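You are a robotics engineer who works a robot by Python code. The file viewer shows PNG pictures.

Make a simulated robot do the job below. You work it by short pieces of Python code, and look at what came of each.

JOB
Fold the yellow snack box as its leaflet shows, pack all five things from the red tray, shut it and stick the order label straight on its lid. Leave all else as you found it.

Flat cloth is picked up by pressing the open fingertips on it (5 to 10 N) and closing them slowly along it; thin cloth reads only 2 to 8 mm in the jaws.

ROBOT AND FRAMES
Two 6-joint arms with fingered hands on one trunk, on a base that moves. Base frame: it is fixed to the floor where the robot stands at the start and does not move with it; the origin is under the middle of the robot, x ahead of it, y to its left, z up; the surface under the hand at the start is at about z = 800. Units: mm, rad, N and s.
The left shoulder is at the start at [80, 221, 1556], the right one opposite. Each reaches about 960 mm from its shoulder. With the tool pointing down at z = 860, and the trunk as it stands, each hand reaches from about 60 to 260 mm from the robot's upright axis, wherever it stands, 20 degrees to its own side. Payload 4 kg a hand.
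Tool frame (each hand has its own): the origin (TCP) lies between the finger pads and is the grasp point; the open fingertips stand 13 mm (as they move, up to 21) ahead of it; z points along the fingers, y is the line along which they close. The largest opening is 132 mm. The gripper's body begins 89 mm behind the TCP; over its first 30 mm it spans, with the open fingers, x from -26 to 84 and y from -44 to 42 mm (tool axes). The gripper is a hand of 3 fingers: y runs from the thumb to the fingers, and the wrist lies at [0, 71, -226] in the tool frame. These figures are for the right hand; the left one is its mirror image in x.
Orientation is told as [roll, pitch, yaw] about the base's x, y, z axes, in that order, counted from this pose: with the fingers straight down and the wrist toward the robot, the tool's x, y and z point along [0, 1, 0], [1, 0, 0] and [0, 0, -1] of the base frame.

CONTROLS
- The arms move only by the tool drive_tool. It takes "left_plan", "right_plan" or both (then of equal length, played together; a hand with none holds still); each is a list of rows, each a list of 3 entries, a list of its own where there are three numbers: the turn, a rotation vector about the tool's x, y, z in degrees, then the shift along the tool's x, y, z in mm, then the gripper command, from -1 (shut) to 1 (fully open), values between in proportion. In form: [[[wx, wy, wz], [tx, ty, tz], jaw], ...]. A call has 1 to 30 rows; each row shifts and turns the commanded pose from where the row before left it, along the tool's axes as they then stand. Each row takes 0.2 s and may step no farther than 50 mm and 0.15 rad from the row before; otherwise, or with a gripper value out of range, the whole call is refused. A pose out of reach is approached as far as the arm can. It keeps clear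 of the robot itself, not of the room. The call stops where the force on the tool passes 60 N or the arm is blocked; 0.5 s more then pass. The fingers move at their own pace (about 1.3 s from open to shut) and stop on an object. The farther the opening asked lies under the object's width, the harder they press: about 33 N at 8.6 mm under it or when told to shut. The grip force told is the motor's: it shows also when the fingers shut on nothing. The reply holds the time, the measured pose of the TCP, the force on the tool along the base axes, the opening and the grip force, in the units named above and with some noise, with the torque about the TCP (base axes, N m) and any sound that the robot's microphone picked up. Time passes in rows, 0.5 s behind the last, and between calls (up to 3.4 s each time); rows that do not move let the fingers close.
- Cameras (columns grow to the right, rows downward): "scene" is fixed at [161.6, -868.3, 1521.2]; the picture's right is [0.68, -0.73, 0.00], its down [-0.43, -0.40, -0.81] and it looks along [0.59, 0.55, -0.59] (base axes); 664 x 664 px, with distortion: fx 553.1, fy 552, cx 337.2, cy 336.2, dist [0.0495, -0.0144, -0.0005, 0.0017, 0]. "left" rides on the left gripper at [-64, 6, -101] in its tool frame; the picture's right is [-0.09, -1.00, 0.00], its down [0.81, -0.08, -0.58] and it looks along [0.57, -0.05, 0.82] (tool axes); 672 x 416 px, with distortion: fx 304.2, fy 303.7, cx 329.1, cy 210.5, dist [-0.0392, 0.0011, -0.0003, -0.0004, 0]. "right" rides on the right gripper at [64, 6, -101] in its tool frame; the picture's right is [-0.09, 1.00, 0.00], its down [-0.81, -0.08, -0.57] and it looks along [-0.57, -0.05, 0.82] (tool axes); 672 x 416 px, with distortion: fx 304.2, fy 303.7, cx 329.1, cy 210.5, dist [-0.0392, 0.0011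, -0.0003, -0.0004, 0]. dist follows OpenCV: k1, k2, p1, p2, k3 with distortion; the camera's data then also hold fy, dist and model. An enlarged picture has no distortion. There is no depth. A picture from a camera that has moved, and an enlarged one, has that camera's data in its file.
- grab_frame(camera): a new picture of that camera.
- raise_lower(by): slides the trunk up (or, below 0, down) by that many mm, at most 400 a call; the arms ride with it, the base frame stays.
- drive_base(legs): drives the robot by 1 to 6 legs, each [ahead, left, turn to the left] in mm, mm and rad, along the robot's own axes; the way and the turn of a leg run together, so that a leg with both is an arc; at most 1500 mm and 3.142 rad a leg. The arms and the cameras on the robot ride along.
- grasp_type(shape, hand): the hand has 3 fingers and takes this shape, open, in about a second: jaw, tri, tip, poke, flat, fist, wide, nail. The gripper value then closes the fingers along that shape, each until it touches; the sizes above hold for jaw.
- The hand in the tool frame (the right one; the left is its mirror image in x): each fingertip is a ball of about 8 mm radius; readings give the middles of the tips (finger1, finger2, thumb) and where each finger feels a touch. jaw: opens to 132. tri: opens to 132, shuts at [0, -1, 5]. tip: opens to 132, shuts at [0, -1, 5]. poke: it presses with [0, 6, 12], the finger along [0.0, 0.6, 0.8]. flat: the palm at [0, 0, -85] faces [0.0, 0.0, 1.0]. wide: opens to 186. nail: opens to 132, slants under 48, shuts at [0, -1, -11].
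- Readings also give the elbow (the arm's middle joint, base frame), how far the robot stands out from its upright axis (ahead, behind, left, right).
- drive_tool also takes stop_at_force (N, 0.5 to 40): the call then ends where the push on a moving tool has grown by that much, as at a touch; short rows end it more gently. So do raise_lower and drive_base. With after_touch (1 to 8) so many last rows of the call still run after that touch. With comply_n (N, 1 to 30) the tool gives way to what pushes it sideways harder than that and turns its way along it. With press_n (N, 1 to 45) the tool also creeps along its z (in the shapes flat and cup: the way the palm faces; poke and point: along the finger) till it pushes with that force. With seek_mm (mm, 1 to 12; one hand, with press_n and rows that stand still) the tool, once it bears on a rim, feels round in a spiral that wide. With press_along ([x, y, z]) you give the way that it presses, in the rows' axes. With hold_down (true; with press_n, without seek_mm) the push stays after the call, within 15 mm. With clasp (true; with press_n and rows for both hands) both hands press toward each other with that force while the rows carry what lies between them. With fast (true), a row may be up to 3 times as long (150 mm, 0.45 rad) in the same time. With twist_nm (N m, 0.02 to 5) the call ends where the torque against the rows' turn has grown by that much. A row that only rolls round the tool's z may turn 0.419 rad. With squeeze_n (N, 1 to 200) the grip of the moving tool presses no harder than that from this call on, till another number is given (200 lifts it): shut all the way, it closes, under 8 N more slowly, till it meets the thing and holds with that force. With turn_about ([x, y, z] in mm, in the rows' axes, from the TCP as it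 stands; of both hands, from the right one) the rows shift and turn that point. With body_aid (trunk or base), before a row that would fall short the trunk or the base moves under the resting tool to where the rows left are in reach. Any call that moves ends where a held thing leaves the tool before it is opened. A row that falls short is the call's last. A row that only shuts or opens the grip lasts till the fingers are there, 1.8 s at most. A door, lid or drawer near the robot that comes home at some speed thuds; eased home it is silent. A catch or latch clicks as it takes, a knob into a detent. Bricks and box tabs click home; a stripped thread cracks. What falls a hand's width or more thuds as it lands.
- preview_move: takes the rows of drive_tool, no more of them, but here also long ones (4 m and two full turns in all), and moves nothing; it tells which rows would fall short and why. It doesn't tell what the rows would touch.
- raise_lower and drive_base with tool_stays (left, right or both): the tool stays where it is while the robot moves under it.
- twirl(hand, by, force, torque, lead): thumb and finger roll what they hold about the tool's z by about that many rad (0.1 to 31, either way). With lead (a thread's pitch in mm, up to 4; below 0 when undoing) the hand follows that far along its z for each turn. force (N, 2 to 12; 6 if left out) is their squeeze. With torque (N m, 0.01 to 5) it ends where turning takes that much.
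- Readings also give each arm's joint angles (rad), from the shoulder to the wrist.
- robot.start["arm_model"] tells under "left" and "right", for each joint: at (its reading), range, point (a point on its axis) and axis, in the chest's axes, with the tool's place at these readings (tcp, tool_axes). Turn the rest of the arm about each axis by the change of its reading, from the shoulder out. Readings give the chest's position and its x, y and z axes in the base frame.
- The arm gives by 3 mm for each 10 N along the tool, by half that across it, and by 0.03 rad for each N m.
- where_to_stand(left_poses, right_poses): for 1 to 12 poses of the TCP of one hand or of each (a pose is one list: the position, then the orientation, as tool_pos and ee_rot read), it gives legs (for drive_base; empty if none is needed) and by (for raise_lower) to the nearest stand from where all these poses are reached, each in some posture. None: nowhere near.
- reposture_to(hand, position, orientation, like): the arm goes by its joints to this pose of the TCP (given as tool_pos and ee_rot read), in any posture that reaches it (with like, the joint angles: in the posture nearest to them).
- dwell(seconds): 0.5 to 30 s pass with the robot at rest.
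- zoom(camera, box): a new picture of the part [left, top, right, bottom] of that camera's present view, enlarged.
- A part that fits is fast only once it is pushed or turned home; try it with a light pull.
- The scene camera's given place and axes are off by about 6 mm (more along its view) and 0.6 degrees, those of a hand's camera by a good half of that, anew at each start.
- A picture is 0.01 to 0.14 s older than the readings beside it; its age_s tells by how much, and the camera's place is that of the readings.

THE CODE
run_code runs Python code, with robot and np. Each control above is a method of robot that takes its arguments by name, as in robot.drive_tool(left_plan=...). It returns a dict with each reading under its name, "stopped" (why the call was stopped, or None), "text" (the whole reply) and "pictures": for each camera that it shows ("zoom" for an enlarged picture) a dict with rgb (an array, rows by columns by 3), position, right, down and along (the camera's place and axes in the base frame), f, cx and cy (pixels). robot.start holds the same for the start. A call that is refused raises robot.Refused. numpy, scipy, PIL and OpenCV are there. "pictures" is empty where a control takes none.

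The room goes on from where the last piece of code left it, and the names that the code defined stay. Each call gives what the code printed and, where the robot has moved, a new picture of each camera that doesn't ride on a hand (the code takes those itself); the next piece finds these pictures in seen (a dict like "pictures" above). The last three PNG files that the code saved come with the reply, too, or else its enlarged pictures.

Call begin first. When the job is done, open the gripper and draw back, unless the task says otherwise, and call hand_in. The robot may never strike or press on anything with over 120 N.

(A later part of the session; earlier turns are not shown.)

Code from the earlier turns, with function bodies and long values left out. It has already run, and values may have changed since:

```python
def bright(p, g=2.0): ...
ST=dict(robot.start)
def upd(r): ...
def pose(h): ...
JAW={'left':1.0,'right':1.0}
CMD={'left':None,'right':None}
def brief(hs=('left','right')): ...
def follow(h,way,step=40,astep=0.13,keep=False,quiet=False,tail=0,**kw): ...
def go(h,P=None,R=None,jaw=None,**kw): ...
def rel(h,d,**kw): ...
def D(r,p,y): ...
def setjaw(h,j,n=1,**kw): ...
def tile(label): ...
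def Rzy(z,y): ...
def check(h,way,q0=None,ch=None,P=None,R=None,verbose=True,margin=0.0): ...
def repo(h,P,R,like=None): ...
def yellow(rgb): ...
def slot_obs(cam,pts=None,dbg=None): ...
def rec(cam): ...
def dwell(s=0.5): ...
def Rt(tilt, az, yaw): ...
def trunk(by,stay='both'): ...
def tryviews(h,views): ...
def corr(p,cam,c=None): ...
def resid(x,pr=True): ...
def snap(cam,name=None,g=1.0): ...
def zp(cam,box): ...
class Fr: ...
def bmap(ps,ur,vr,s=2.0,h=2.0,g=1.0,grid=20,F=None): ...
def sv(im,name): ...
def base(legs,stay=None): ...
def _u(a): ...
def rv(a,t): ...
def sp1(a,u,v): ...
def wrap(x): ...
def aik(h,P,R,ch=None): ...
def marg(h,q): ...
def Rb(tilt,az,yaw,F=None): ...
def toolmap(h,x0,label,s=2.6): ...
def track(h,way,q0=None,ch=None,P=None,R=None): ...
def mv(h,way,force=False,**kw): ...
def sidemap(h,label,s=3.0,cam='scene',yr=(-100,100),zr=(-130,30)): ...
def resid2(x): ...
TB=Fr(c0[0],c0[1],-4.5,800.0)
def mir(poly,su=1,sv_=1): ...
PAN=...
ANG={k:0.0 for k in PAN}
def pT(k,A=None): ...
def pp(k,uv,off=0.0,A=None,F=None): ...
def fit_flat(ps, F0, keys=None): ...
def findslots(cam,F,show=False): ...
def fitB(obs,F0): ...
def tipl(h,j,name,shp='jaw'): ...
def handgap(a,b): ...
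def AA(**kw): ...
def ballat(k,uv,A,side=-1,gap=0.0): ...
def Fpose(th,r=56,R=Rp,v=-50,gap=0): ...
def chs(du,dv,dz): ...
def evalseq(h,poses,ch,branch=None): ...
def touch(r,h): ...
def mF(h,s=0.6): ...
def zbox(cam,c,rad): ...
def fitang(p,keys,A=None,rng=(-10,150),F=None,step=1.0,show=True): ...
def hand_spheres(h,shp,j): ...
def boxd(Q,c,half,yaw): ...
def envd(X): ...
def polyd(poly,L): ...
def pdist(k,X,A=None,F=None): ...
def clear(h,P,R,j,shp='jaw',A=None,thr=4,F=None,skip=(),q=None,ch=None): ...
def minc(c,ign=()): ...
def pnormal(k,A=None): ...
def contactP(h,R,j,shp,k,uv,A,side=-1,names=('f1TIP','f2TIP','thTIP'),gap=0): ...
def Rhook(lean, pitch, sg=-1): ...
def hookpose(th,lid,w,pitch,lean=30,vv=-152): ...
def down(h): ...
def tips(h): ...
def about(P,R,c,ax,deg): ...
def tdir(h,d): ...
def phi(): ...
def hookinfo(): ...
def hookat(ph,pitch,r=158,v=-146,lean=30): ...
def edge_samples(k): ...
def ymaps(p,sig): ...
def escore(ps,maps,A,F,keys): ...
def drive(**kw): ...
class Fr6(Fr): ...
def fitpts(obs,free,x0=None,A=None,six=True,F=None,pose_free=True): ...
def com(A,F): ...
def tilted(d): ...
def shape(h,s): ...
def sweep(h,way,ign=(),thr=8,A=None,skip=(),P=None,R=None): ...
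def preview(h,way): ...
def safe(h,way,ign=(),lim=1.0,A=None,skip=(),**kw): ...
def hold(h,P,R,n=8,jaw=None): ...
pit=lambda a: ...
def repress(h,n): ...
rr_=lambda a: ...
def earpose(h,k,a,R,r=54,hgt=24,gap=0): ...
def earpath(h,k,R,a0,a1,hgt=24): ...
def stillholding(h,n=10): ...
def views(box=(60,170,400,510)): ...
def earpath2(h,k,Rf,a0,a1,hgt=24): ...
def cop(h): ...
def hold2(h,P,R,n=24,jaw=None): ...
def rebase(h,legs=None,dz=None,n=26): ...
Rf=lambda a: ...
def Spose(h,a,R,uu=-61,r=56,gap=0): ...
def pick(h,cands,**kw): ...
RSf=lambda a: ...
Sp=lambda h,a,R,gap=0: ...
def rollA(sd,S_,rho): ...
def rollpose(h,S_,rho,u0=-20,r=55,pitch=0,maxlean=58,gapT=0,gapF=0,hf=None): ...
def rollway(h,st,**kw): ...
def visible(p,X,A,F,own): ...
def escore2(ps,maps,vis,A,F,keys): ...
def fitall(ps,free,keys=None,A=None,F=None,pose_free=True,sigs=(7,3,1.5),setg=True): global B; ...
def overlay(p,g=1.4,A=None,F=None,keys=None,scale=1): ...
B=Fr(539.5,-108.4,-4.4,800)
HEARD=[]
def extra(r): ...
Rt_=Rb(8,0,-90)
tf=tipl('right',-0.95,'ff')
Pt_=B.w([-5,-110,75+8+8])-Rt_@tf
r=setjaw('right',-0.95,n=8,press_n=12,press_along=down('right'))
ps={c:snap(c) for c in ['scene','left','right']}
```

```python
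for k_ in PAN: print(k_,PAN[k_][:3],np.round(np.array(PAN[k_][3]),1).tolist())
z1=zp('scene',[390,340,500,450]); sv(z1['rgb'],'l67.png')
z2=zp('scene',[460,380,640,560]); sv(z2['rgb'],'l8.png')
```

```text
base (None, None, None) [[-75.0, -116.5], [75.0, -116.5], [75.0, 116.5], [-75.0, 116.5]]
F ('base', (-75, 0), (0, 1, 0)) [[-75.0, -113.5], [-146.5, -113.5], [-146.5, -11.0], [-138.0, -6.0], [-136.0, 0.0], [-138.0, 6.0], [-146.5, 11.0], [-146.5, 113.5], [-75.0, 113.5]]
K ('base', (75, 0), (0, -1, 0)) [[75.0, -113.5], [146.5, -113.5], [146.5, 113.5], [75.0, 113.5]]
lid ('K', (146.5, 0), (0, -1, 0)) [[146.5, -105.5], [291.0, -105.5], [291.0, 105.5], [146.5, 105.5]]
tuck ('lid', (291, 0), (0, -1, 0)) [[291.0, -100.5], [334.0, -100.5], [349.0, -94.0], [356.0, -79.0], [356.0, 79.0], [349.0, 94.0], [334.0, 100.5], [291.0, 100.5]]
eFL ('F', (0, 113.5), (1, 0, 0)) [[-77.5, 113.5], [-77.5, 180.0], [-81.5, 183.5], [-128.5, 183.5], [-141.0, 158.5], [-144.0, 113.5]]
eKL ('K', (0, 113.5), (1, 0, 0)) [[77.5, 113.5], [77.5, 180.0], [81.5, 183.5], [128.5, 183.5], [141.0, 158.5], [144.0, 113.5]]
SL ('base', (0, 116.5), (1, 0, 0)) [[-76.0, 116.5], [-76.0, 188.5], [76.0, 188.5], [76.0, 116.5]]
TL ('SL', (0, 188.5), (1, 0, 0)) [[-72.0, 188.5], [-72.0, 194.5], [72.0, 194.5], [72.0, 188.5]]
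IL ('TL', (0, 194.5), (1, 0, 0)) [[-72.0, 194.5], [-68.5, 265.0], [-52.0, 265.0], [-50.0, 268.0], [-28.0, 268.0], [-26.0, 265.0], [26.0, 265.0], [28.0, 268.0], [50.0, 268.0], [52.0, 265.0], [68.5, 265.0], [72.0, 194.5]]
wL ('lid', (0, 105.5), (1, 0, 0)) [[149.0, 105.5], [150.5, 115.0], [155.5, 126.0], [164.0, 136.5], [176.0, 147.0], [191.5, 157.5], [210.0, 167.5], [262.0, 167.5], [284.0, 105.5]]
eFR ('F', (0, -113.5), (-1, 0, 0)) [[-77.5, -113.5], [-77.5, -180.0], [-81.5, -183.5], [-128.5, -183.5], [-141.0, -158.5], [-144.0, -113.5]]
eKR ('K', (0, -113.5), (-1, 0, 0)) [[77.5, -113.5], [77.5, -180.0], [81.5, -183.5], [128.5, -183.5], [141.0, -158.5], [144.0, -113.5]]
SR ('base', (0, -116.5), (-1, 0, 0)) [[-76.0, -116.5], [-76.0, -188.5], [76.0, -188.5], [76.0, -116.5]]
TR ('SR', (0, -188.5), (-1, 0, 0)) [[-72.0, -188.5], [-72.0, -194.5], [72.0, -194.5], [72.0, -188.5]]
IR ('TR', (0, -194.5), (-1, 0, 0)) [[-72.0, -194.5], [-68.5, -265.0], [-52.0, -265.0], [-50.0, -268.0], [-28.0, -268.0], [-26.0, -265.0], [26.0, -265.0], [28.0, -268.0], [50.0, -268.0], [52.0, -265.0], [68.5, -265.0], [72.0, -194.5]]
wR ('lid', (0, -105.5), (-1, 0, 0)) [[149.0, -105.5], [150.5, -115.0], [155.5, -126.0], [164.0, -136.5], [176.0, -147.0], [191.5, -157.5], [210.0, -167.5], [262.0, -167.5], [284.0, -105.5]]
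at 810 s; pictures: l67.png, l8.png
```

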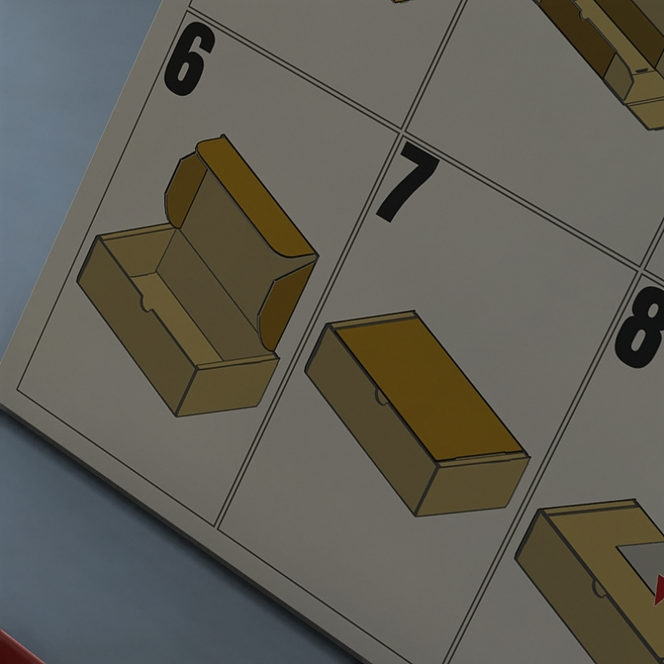

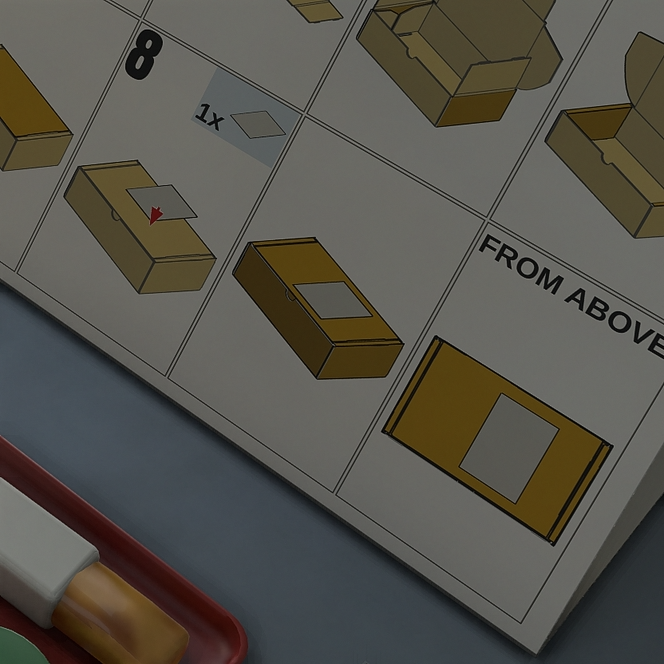

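```python
print(tips('right').round(1)); print(B.b(pose('right')[0]).round(1))
A2,F2=fitall(views(),[],sigs=(3,1.5),setg=False)
p=snap('left'); c=B.w([0,-108,3]); z=zbox('left',c,70); sv(bright(z,1.8),'a.png')
c=B.w([0,108,3]); z=zbox('scene',c,70); sv(bright(z,1.8),'b.png')
```

```text
[[   8.8 -111.6  105.3]
 [ -15.9 -111.9  101.6]
 [  -4.4  -91.5  104.9]]
[  -4.6 -102.3  109.3]
fit Fr(542.1,-107.3,-4.40) [-100.28   14.99] {} score 171
at 810 s; pictures: a.png, b.png
```

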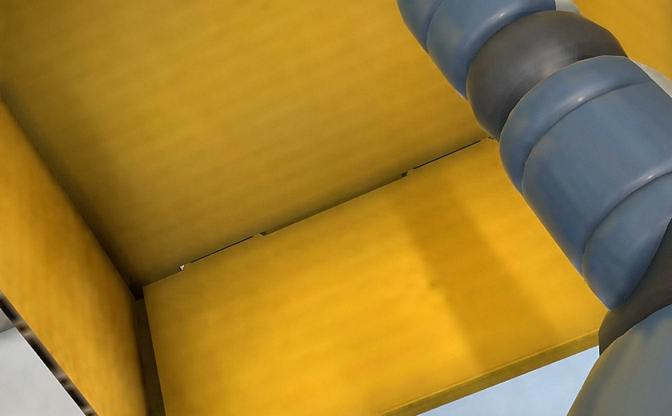

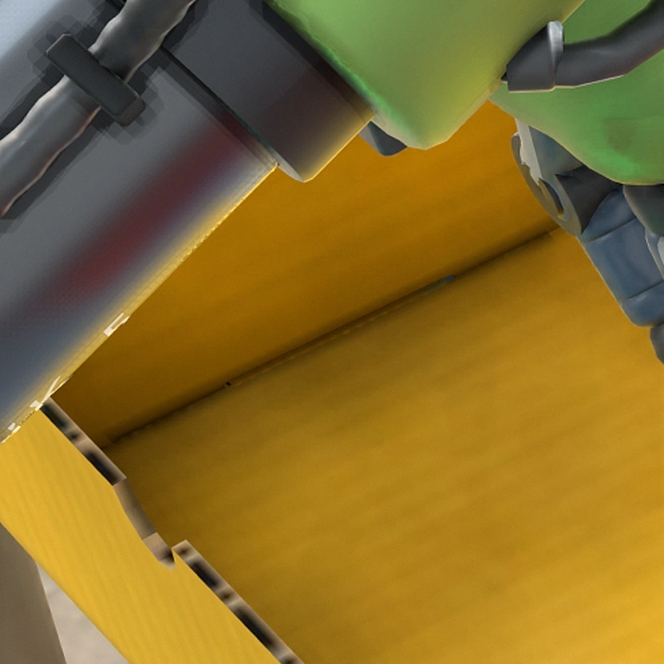

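```python
B=F2
h='right'; R=Rb(8,0,-90)
t=tips(h); P,_=pose(h)
d=np.array([6,-108.3-t[1,1],88-t[1,2]])
go(h,P+B.R@d,R); print(tips(h).round(1))
r=go(h,pose(h)[0]+np.array([0,0,-12.]),R,step=2,stop_at_force=3); print(tips(h).round(1),mF(h))
r=setjaw(h,JAW[h],n=12,press_n=13,press_along=down(h)); print(tips(h).round(1),r['text'][-300:])
z=zbox('left',B.w([0,-108,3]),70); sv(bright(z,1.8),'a.png')
rel(h,[0,0,25])
z=zbox('left',B.w([0,-108,3]),70); sv(bright(z,1.8),'b.png')
```

```text
R [ 535.7 -207.4  895.9] [  7.7   0.  -94.4] F [ 0.8 -0.5 -0.1] w 3.7 g 0.1 q [-0.05  0.33  0.    1.63  0.7  -1.74  1.77]
[[  14.6 -109.6   91.8]
 [ -10.1 -109.9   88.2]
 [   1.4  -89.5   91.5]]
  STOP stopped in row 6 (right hand): the force on the tool changed by as much as was asked; the commanded pose now lies on the row's line, as far along as the tool got
  R [ 535.5 -204.8  889.4] [  8.4  -0.1 -94.3] F [0.3 0.1 0.5] w 3.9 g 0.0 q [-0.05  0.32  0.    1.63  0.7  -1.71  1.75]
[[  14.3 -107.    85.5]
 [  -9.9 -107.    82.5]
 [   1.   -87.    85. ]] (array([-0.24,  0.66,  0.93]), 'right_touch: [-, [-15.7, 9.6, 12.4], -]')
[[  13.7 -109.    77.9]
 [ -11.  -115.7   71.9]
 [   0.5  -88.9   77.2]]  about the tool's z of: [1.222, -0.524]
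trunk travel left (down, up): [-621.0, 219.0]
robot x, y, heading: [-54.4, -33.0, -0.078]
stands out: [671.0, 290.0, 312.0, 297.0]
chest position: [-49.5, -35.2, 1368.1]
chest axes: [[0.9967, -0.0809, -0.0028], [0.0809, 0.9967, 0.0003], [0.0027, -0.0006, 1.0]]
  R [ 534.7 -206.   906.6] [  8.5  -0.1 -94.3] F [0.4 0.2 0.4] w 3.7 g 0.1 q [-0.05  0.33  0.    1.66  0.7  -1.75  1.78]
at 817 s; pictures: scene, a.png, b.png
```

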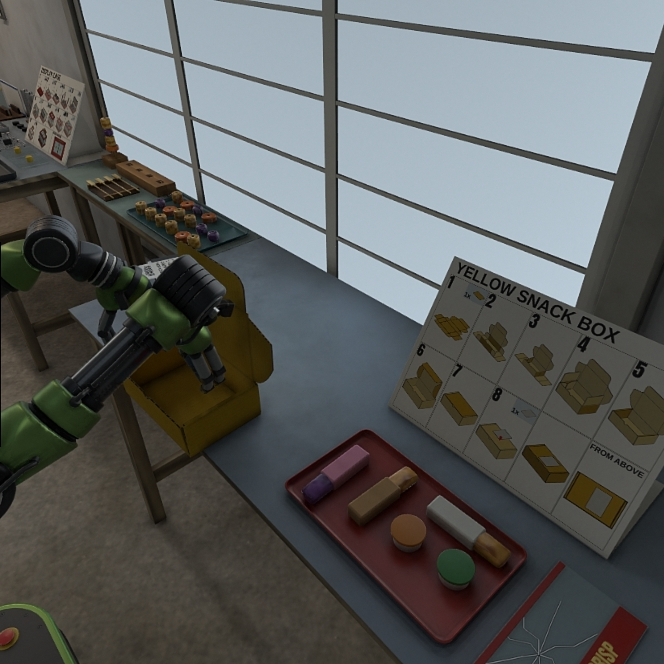

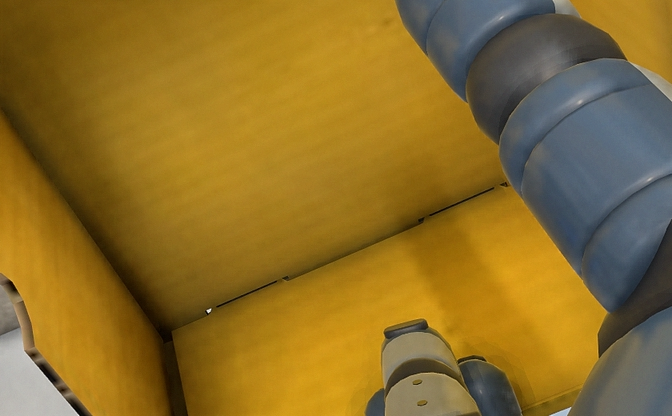

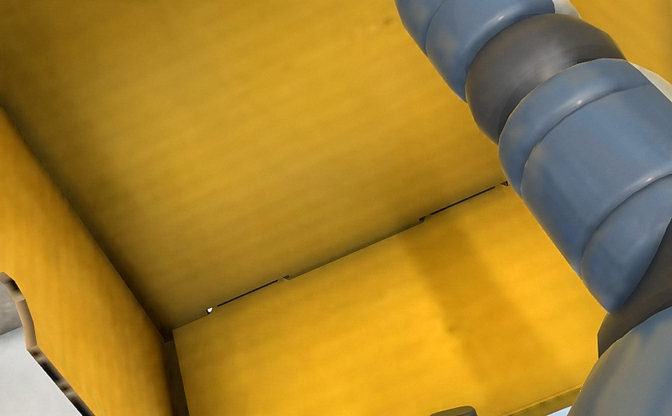

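```python
ps=views()
A2,F2=fitall(ps,['lid','K'],F=Fr(B.o[0],B.o[1]-15,B.yaw,800))
sv(overlay(ps[0]),'a.png')
z=zbox('left',B.w([-38,-108,3]),25); sv(bright(z,1.8),'b.png')
z=zbox('right',B.w([-38,108,3]),25); sv(bright(z,1.8),'c.png')
```

```text
fit Fr(538.7,-130.2,-3.38) [-101.91   -8.15] {'lid': 1.2, 'K': 88.0} score 179
at 817 s; pictures: a.png, b.png, c.png
```

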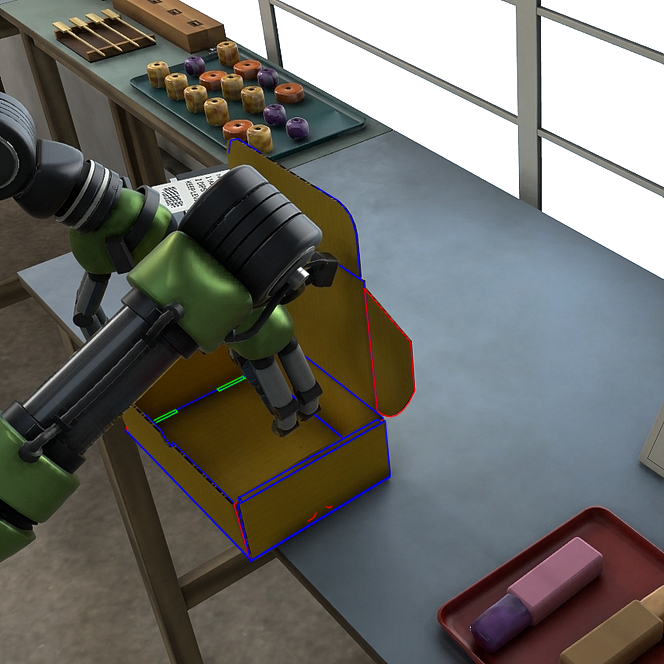

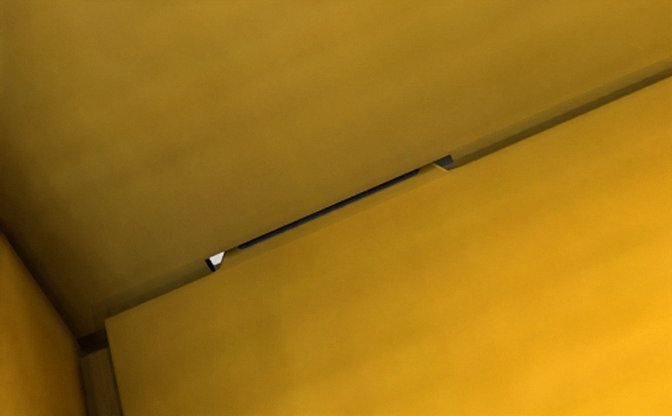

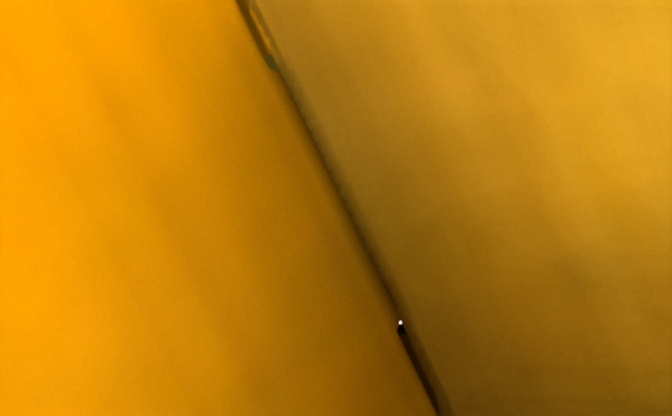

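```python
h='right'; R=Rb(8,0,-90)
P1=B.w([-15,-113.5,110]); P2=B.w([-10,-113.5,64])
safe(h,[(P1,R,-0.45),(P2,R,-0.45)])
r=setjaw(h,-1,n=1,squeeze_n=10); r=dwell(0.5); brief([h]); print(tips(h).round(1),touch(r,h))
sv(bright(snap('right'),1.3),'a.png')
```

```text
R [ 522.3 -241.8  863.4] [  7.6   0.2 -93.7] F [0.2 0.  0.9] w 36.1 g 0.0 q [ 0.02  0.29  0.    1.6   0.72 -1.74  1.66]
  R [ 522.3 -241.8  863.1] [  7.6   0.1 -93.7] F [ 0.2 -0.2 -0.1] w 5.4 g 10.6 q [ 0.02  0.29  0.    1.6   0.71 -1.73  1.66]
[[   3.7 -122.    60.2]
 [ -21.  -122.6   56.9]
 [  -8.9 -100.2   59.2]] right_touch: [[12.3, 5.1, 4.9], [-11.4, 5.3, 4.5], [-0.7, -5.6, 3.9]]
at 821 s; pictures: scene, a.png
```

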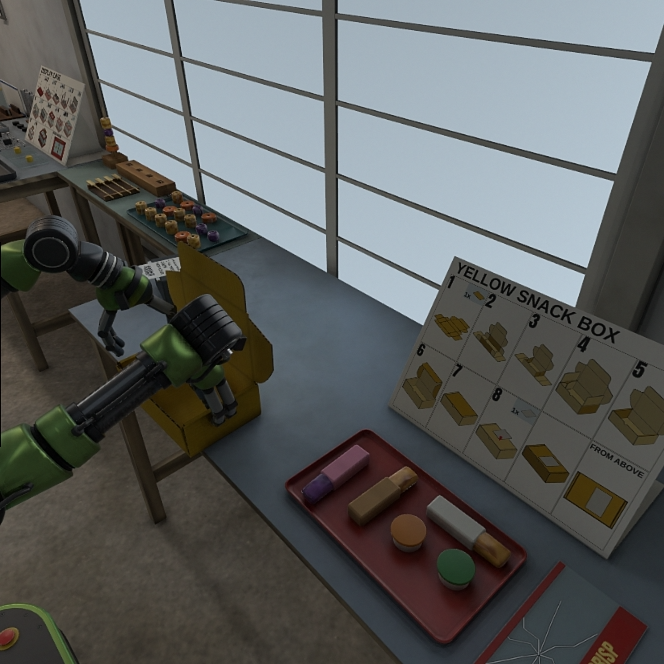

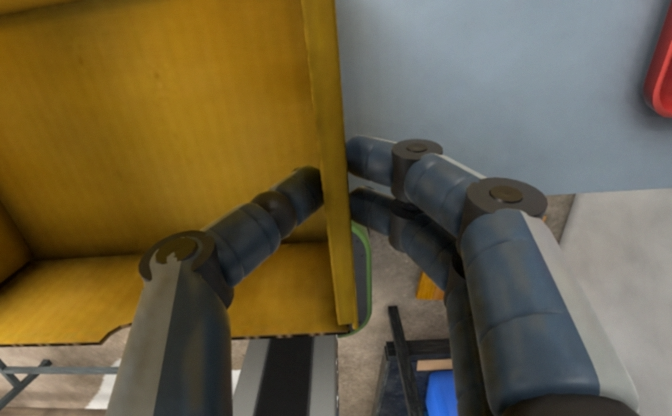

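```python
h='right'; P,R=pose(h)
d=TB.R@np.array([62,0,0.])
way=[(P+d,R)]
print(preview(h,way),track(h,way)[:2])
mv(h,way,step=10)
B=Fr(B.o[0]+d[0],B.o[1]+d[1],B.yaw,800)
print(mF(h))
ps=views(); fitall(ps,['lid','K']); sv(overlay(ps[0]),'a.png'); sv(overlay(ps[1]),'b.png'); print(tips(h).round(1))
```

```text
ok (np.float64(0.29759490976155756), np.float64(0.08188703865893143))
  R [ 583.5 -247.8  863.1] [  7.4   0.1 -93.7] F [ 0.5  0.2 -0.3] w 5.4 g 10.2 q [ 0.02  0.46  0.    1.34  0.71 -1.67  1.6 ]
(array([-0.1 , -0.28, -0.2 ]), 'right_touch: [[11.3, 4.2, 4.9], [-12.0, 5.4, 6.1], [0.3, -4.3, 4.0]]')
fit Fr(599.1,-134.8,-2.56) [-41.36  -8.01] {'lid': 0.8, 'K': 88.0} score 202
[[   3.1 -123.3   60.2]
 [ -21.6 -122.8   55.5]
 [  -9.1 -101.3   59.2]]
at 823 s; pictures: scene, a.png, b.png
```

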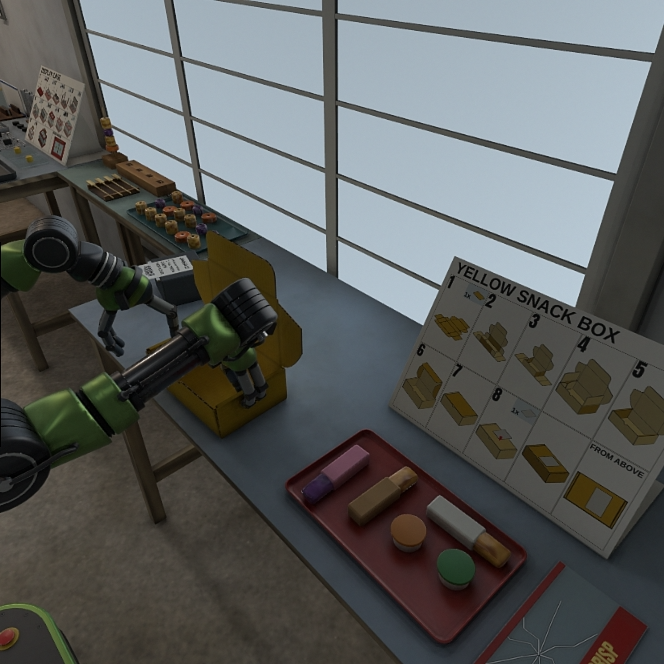

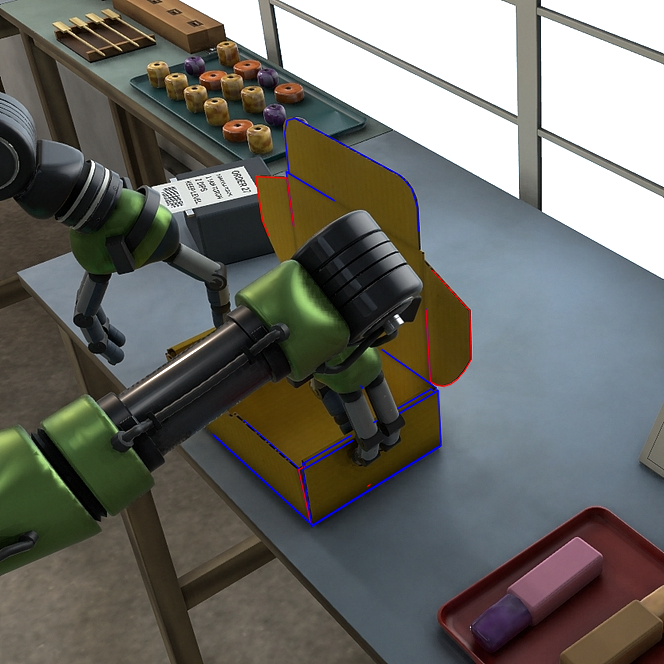

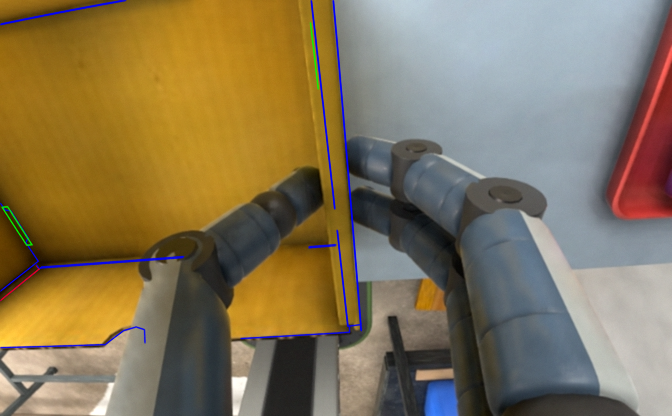

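```python
h='right'; vc=(tips(h)[:2,1].mean()+tips(h)[2,1])/2; print('wall centre',vc)
setjaw(h,-0.6,n=3); rel(h,[0,0,40],quiet=True)
R=Rb(0,0,-90)
safe(h,[(B.w([-22,-102,100]),R,-1)],squeeze_n=20); dwell(0.8)
t=tips(h); print(t.round(1))
go(h,pose(h)[0]+B.R@np.array([0,vc+1.5-t[:2,1].mean(),87-t[:2,2].mean()]),R,step=5); print(tips(h).round(1))
r=go(h,pose(h)[0]+np.array([0,0,-10.]),R,step=1.5,stop_at_force=4); print(tips(h).round(1),mF(h))
sv(bright(snap('right'),1.3),'a.png')
z=zbox('left',B.w([-38,-108,3]),25); sv(bright(z,1.8),'b.png')
```

```text
wall centre -112.15686796847783
  R [ 572.8 -234.7  900.2] [  0.2   0.  -92.3] F [ 0.   0.3 -0.7] w 3.2 g 0.1 q [-0.    0.52  0.    1.35  0.72 -1.82  1.74]
[[  -9.1 -104.6   96. ]
 [ -33.8 -103.8   95.9]
 [ -22.2 -100.3   98.5]]
  R [ 574.3 -240.4  893.6] [ -0.1   0.4 -92.8] F [-0.5 -0.4  0.5] w 0.0 g 20.0 q [ 0.01  0.53  0.    1.32  0.73 -1.81  1.72]
[[  -7.6 -110.3   89.3]
 [ -32.3 -109.3   89.3]
 [ -20.6 -106.    91.9]]
  STOP stopped in row 7 (right hand): the force on the tool changed by as much as was asked; the commanded pose now lies on the row's line, as far along as the tool got
  R [ 574.7 -240.9  886.8] [ -0.2  -0.2 -92.4] F [ 0.9 -0.5 -0.5] w 0.0 g 20.2 q [ 0.    0.53  0.    1.3   0.72 -1.8   1.7 ]
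[[  -7.7 -110.3   83.7]
 [ -30.8 -108.8   82.2]
 [ -20.2 -106.5   85.1]] (array([0.08, 0.27, 0.45]), '')
at 831 s; pictures: scene, a.png, b.png
```

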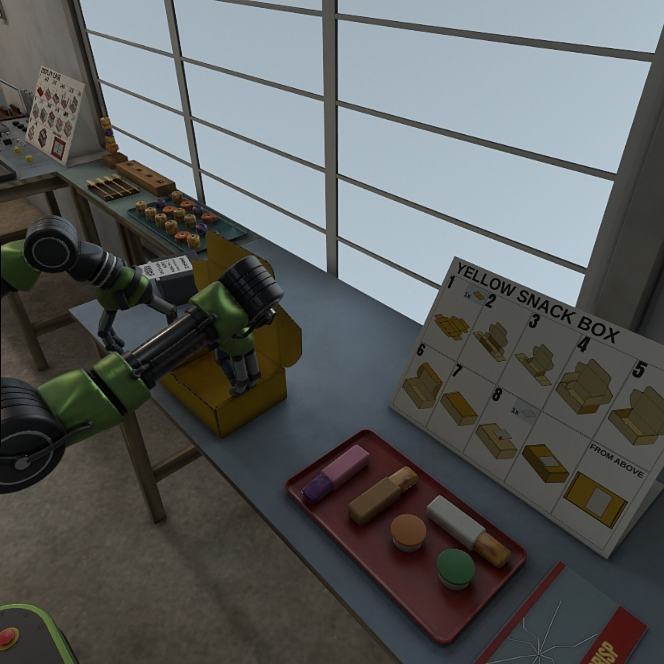

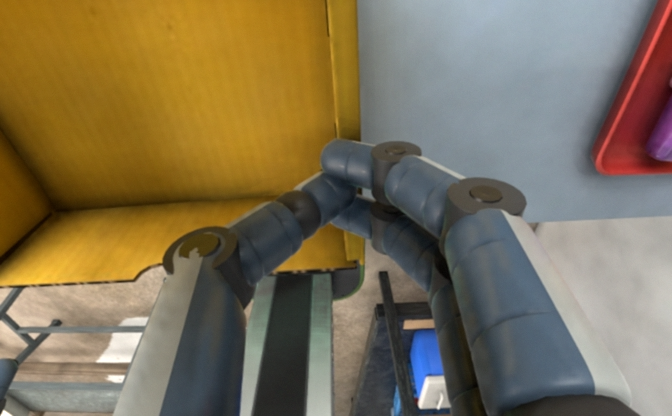

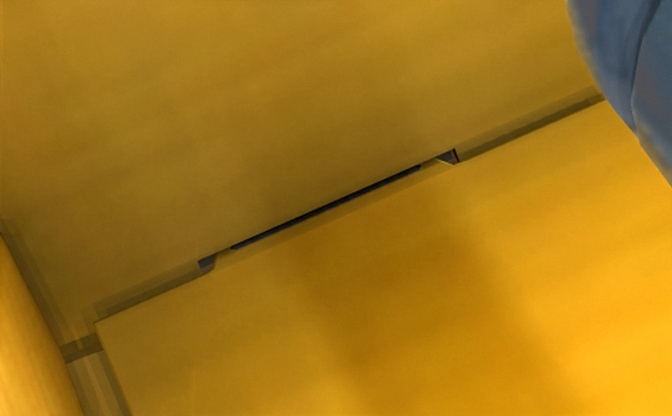

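```python
h='right'; P,R=pose(h)
P0=P+B.R@np.array([0,-1.0,1.0]); go(h,P0,R,keep=True,quiet=True)
for dz in (2.5,4,5.5,7):
    go(h,P0-np.array([0,0,dz]),R,keep=True,quiet=True); f,tc=mF(h); print(dz,f.round(1),tips(h).round(1).tolist(),tc)
    if f[2]>11 or abs(f[1])>4: break
z=zbox('left',B.w([-38,-108,3]),25); sv(bright(z,1.8),'a.png')
rel(h,[0,0,25])
z=zbox('left',B.w([-38,-108,3]),25); sv(bright(z,1.8),'b.png'); print(HEARD)
```

```text
2.5 [-0.5  0.2  2.7] [[-9.6, -110.0, 83.8], [-32.7, -108.5, 82.3], [-22.1, -106.1, 85.2]] 
4 [0.  0.2 5.4] [[-9.6, -110.0, 83.5], [-32.7, -108.5, 81.9], [-22.1, -106.1, 84.9]] 
5.5 [0.2 0.5 7.9] [[-9.4, -109.0, 84.1], [-34.2, -108.8, 83.9], [-22.1, -106.2, 84.7]] 
7 [-1.1 -0.1 11.9] [[-8.9, -109.8, 84.4], [-33.0, -109.1, 83.7], [-21.6, -107.0, 85.0]] 
  R [ 572.2 -240.7  906.1] [ -0.1  -0.2 -92.5] F [ 0.   0.4 -0.1] w 0.0 g 20.0 q [ 0.01  0.53  0.    1.35  0.72 -1.84  1.74]
[(774.9, 'heard: click, click'), (779.4, 'heard: click, click')]
at 836 s; pictures: scene, a.png, b.png
```

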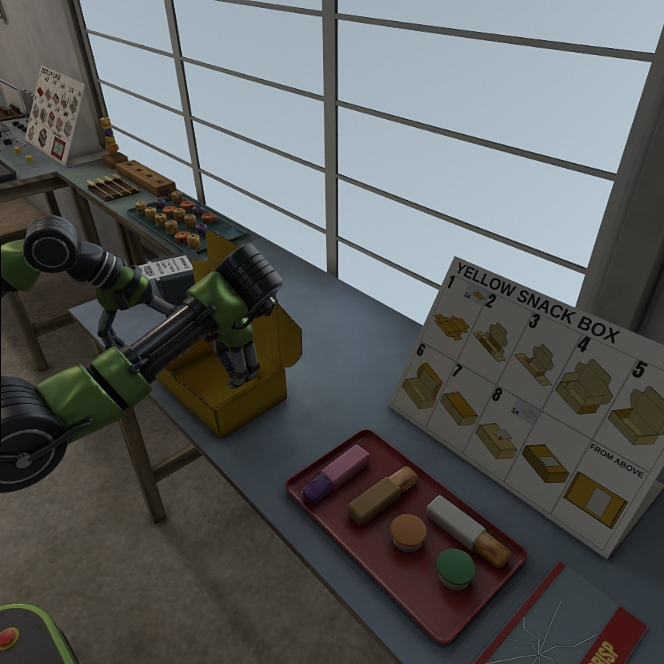

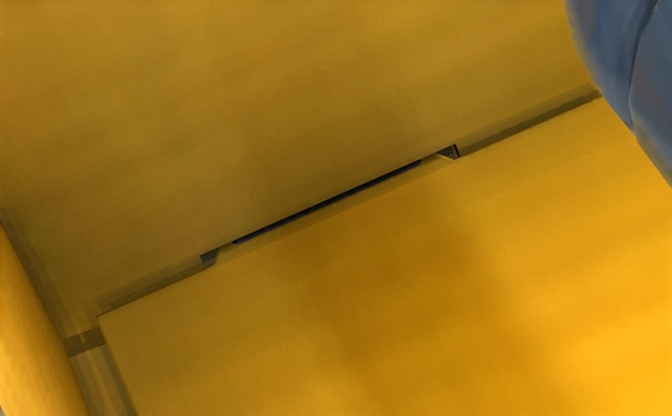

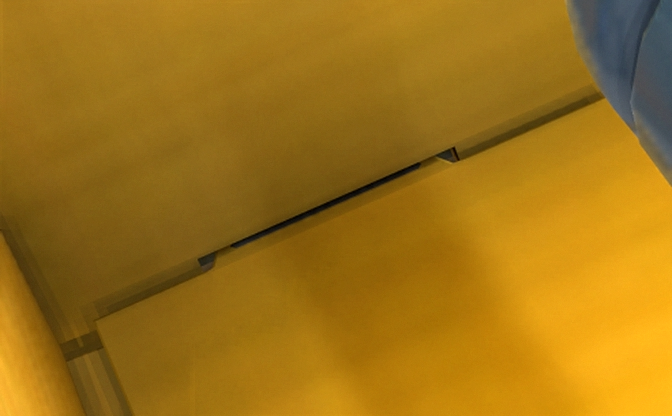

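```python
h='right'
z=zbox('scene',B.w([40,108,3]),30); sv(bright(z,2.2),'a.png')
way=[(B.w([-40,-120,170]),Rb(8,0,-90),0.3)]
safe(h,way,squeeze_n=200)
z=zbox('right',B.w([0,108,3]),85); sv(bright(z,1.5),'b.png')
z=zp('scene',[275,420,535,650]); sv(bright(z,1.5),'c.png')
```

```text
R [ 556.1 -253.4  967.4] [  7.8  -0.2 -92.2] F [ 0.  -0.6  0.3] w 79.2 g 0.0 q [ 0.04  0.46  0.    1.65  0.76 -1.92  1.78]
at 837 s; pictures: scene, a.png, b.png, c.png
```

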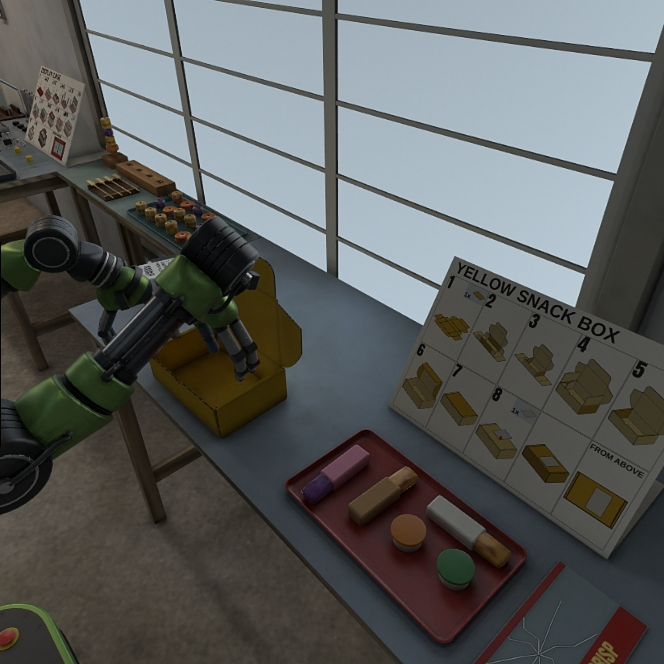

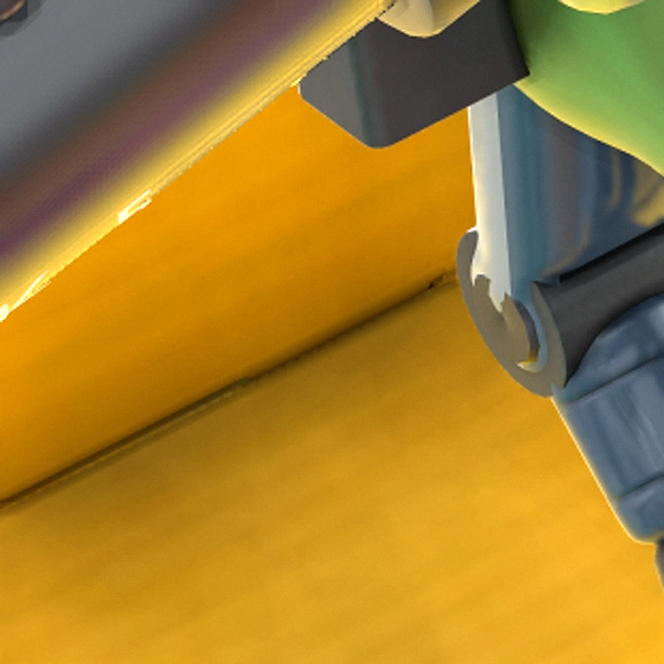

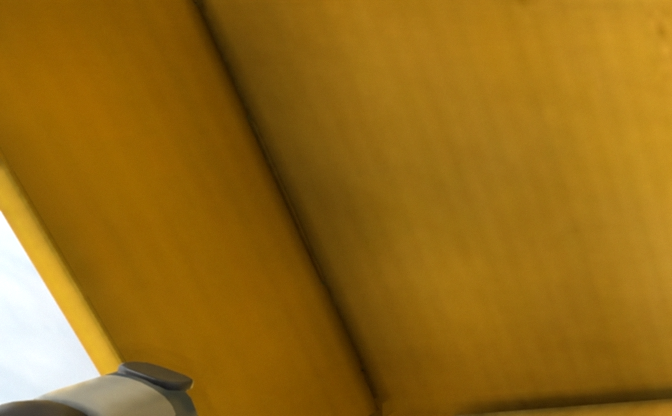

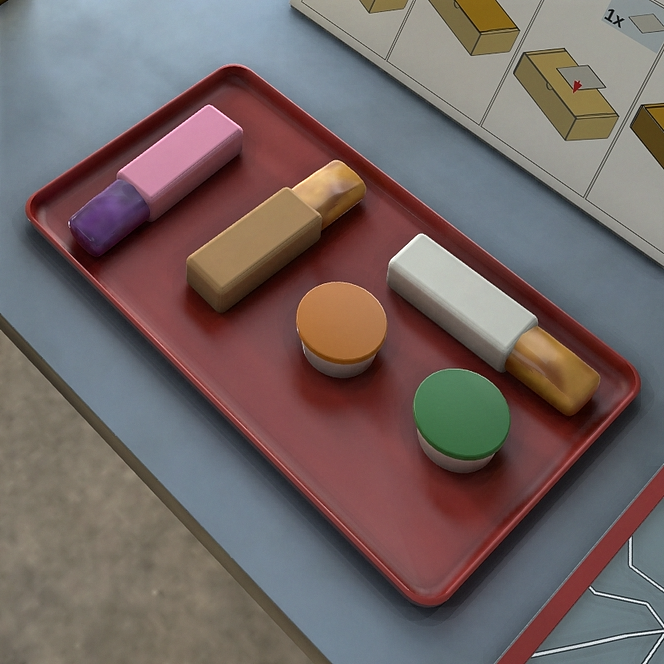

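```python
h='right'; R=Rb(0,0,-90)
safe(h,[(B.w([-30,-106,120]),R,-1),(B.w([-20.5,-106.2,97]),R,-1)],squeeze_n=25); dwell(1.0)
t=tips(h); print(t.round(1))
go(h,pose(h)[0]+B.R@np.array([0,-109.3-t[:2,1].mean(),86-t[:2,2].mean()]),R,step=5,keep=True); P0=CMD[h][0].copy(); print(tips(h).round(1))
for dz in (4,7,9,11,13,15,17):
    go(h,P0-np.array([0,0,dz]),R,keep=True,quiet=True); f,tc=mF(h); print(dz,f.round(1),tips(h).round(1).tolist(),tc)
    if f[2]>20 or abs(f[1])>5: break
z=zbox('left',B.w([-38,-108,3]),25); sv(bright(z,1.8),'a.png')
rel(h,[0,0,25])
z=zbox('left',B.w([-38,-108,3]),25); sv(bright(z,1.8),'b.png'); print(HEARD)
```

```text
R [ 572.8 -242.   898.1] [  0.2   0.1 -92.8] F [-0.5 -0.2 -0.5] w 53.2 g 0.0 q [ 0.01  0.52  0.    1.34  0.73 -1.82  1.73]
[[  -9.2 -126.5   91.8]
 [ -34.  -126.1   91.6]
 [ -21.6  -89.5   94.3]]
  R [ 573.9 -223.4  892.9] [ -0.2  -0.1 -92.7] F [-0.1  0.5 -0.7] w 0.0 g 25.1 q [-0.02  0.53  0.    1.32  0.72 -1.79  1.74]
[[ -8.8 -91.7  89.4]
 [-33.5 -91.3  88.9]
 [-20.7 -88.7  92.5]]
4 [-0.   0.1 -0.4] [[-9.2, -89.5, 86.0], [-32.5, -90.6, 85.7], [-20.6, -89.6, 88.6]] 
7 [ 0.2 -0.1 -0. ] [[-10.0, -89.7, 81.8], [-33.3, -90.7, 81.5], [-21.4, -89.7, 84.4]] 
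9 [-0.1 -0.1  0.1] [[-10.2, -89.5, 80.6], [-33.5, -90.5, 80.3], [-21.6, -89.5, 83.2]] 
11 [0.2 0.  0.1] [[-11.2, -92.1, 77.7], [-34.5, -93.2, 77.4], [-22.6, -92.2, 80.3]] 
13 [-0.1  0.  -0.1] [[-9.7, -90.3, 75.8], [-33.0, -91.4, 75.5], [-21.1, -90.4, 78.4]] 
15 [-0.1  0.  -0.2] [[-9.8, -89.5, 73.8], [-33.1, -90.6, 73.5], [-21.2, -89.6, 76.4]] 
17 [-0.2 -0.3 -0. ] [[-10.4, -89.4, 72.3], [-33.7, -90.4, 72.0], [-21.8, -89.4, 74.9]] 
  R [ 574.  -223.8  900.6] [ -0.1  -0.2 -92.7] F [-0.8  0.4 -0.2] w 0.0 g 25.0 q [-0.02  0.53  0.    1.34  0.72 -1.8   1.76]
[(774.9, 'heard: click, click'), (779.4, 'heard: click, click')]
at 851 s; pictures: scene, a.png, b.png
```

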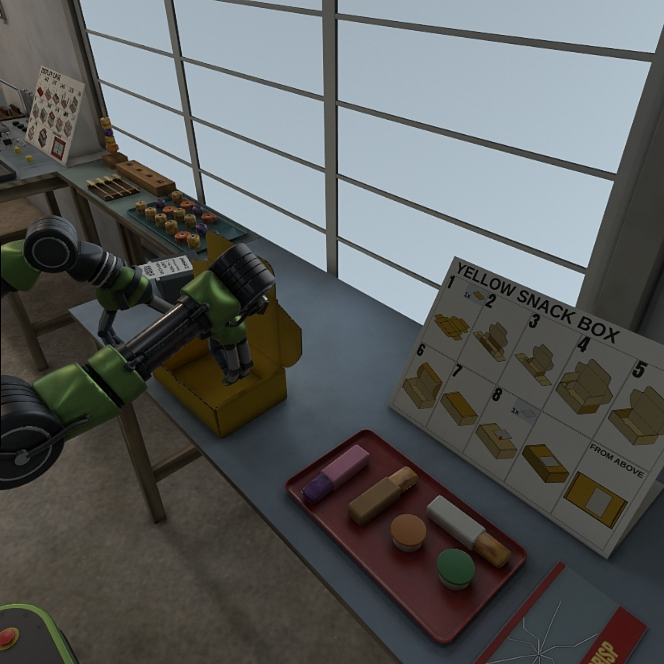

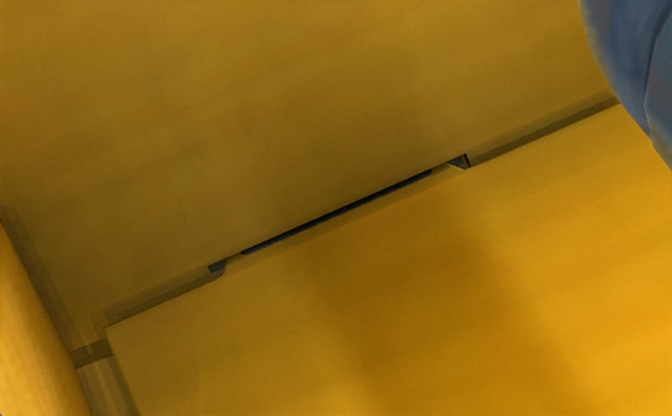

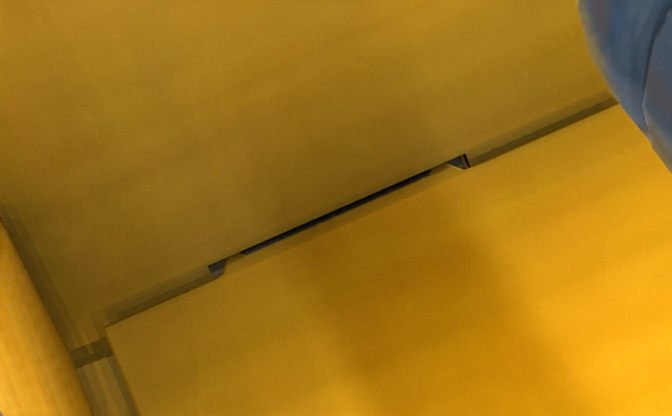

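```python
h='right'; R=Rb(0,0,-90)
t=tips(h); print(t.round(1))
Pn=pose(h)[0]+B.R@np.array([0,-109.3-t[:2,1].mean(),0]); go(h,Pn,R,step=10,quiet=True)
t=tips(h); go(h,pose(h)[0]+B.R@np.array([0,-109.3-t[:2,1].mean(),86-t[:2,2].mean()]),R,step=5,keep=True); P0=CMD[h][0].copy(); print(tips(h).round(1))
for dz in (4,7,9,11,13,15,17):
    go(h,P0-np.array([0,0,dz]),R,keep=True,quiet=True); f,tc=mF(h); print(dz,f.round(1),tips(h).round(1).tolist(),tc)
    if f[2]>20 or abs(f[1])>5: break
z=zbox('left',B.w([-38,-108,3]),25); sv(bright(z,1.8),'a.png')
rel(h,[0,0,25])
z=zbox('left',B.w([-38,-108,3]),25); sv(bright(z,1.8),'b.png'); print(HEARD)
```

```text
[[ -9.6 -90.3  97. ]
 [-32.9 -91.4  96.7]
 [-21.  -90.4  99.6]]
  R [ 572.3 -243.4  890.7] [ -0.2  -0.2 -92.1] F [-1.   0.1 -0.2] w 0.0 g 24.5 q [ 0.01  0.53  0.    1.31  0.72 -1.82  1.71]
[[ -10.4 -109.9   87.1]
 [ -33.7 -111.2   86.9]
 [ -21.8 -110.1   89.7]]
4 [ 0.   0.2 -0.3] [[-9.3, -110.6, 84.6], [-32.6, -111.9, 84.4], [-20.6, -110.8, 87.2]] 
7 [-0.1  0.   4.5] [[-8.6, -110.9, 83.1], [-33.0, -111.0, 82.8], [-20.6, -110.1, 84.6]] 
9 [-0.6  0.2  8.2] [[-8.4, -110.6, 82.8], [-32.8, -110.7, 82.4], [-20.4, -109.8, 84.3]] 
11 [-0.6  0.6 11.6] [[-9.0, -110.5, 82.3], [-32.7, -109.9, 82.0], [-21.0, -109.7, 83.8]] 
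13 [-1.3  0.4 13.7] [[-9.0, -110.2, 82.1], [-32.7, -109.6, 81.8], [-21.1, -108.8, 84.9]] 
15 [-4.5  1.3 17. ] [[-8.8, -110.0, 82.2], [-32.5, -109.4, 81.9], [-20.9, -108.6, 85.0]] 
17 [-5.2  1.2 19.5] [[-8.9, -110.0, 82.0], [-32.6, -109.4, 81.7], [-20.7, -110.2, 84.3]] 
  R [ 573.4 -243.2  900.3] [ -0.1   0.  -92.1] F [-0.7 -0.1 -0.6] w 0.0 g 25.2 q [ 0.01  0.54  0.    1.33  0.72 -1.83  1.72]
[(774.9, 'heard: click, click'), (779.4, 'heard: click, click')]
at 863 s; pictures: scene, a.png, b.png
```

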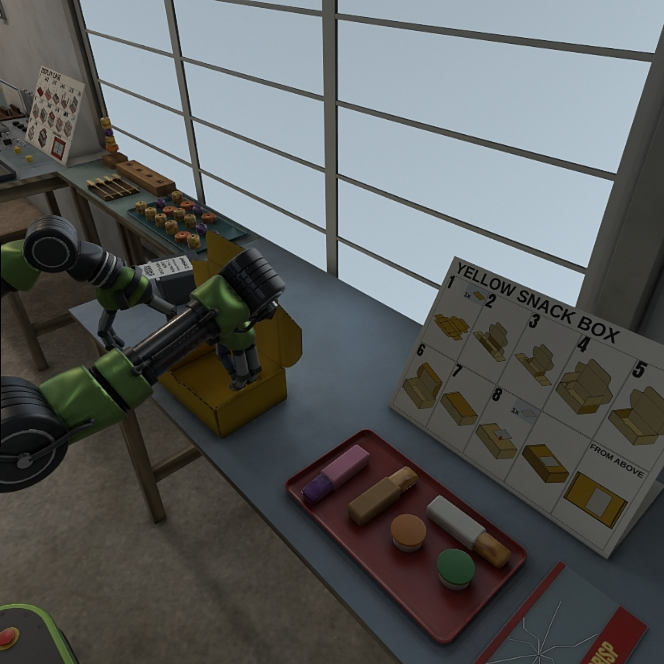

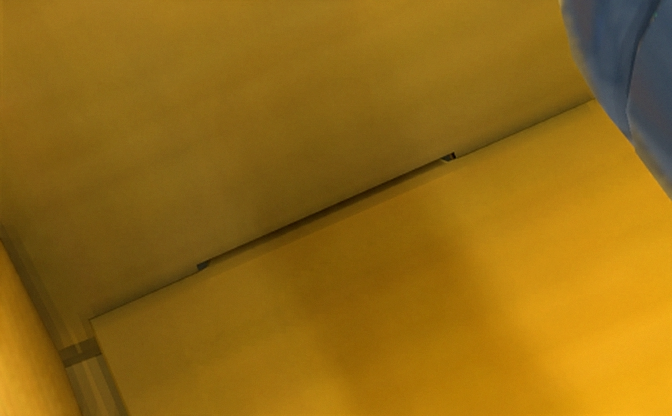

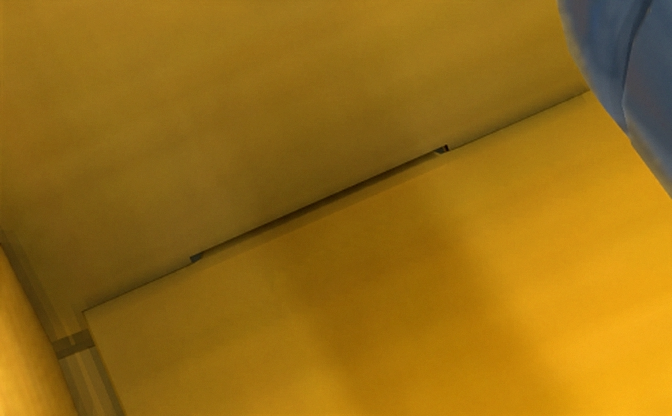

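```python
safe('left',[(TB.w([-140,150,160]),Rt(8,0,120),0.3),(TB.w([-170,260,200]),Rt(8,0,90),0.3)])
h='right'
R=TB.R@Rt(-20,0,-90)
way=[(B.w([-40,-130,150]),Rb(0,0,-90),1.0),(TB.w([-70,-330,150]),TB.R@Rt(10,0,-90),1.0)]
safe(h,way,squeeze_n=200)
pA=snap('right'); sv(bright(pA,1.3),'a.png')
for cand in [(TB.w([-70,-480,150]),TB.R@Rt(10,0,-90),1.0),(TB.w([-40,-480,150]),TB.R@Rt(20,0,-90),1.0)]:
    print(preview(h,[cand]),track(h,[cand])[:2])
```

```text
Traceback (most recent call last):
  File "code125", line 1, in <module>
    safe('left',[(TB.w([-140,150,160]),Rt(8,0,120),0.3),(TB.w([-170,260,200]),Rt(8,0,90),0.3)])
    ~~~~^^^^^^^^^^^^^^^^^^^^^^^^^^^^^^^^^^^^^^^^^^^^^^^^^^^^^^^^^^^^^^^^^^^^^^^^^^^^^^^^^^^^^^^
  File "code56", line 28, in safe
    if (w and min(w.values())<lim) or hg[0]<8 or pv!='ok': raise RuntimeError('not safe: %s %s %s'%(w,hg,pv))
                                                           ^^^^^^^^^^^^^^^^^^^^^^^^^^^^^^^^^^^^^^^^^^^^^^^^^^
RuntimeError: not safe: {} (np.float64(123.2), 'thm', 'thp') left hand would fall short: row 5 (row 5: joint 5 at its end (1 is at the shoulder); short by 12.0 mm and 0.052 rad; the last pose is in reach with the trunk moved by 50.0 mm; with body_aid the robot looks for a place from which the rows are in reach)
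left fingertips at the last pose, as now bent (base frame): [[506.0, 194.0, 995.0], [482.0, 194.0, 992.0], [493.0, 91.0, 995.0]]
at 863 s; pictures: scene
```

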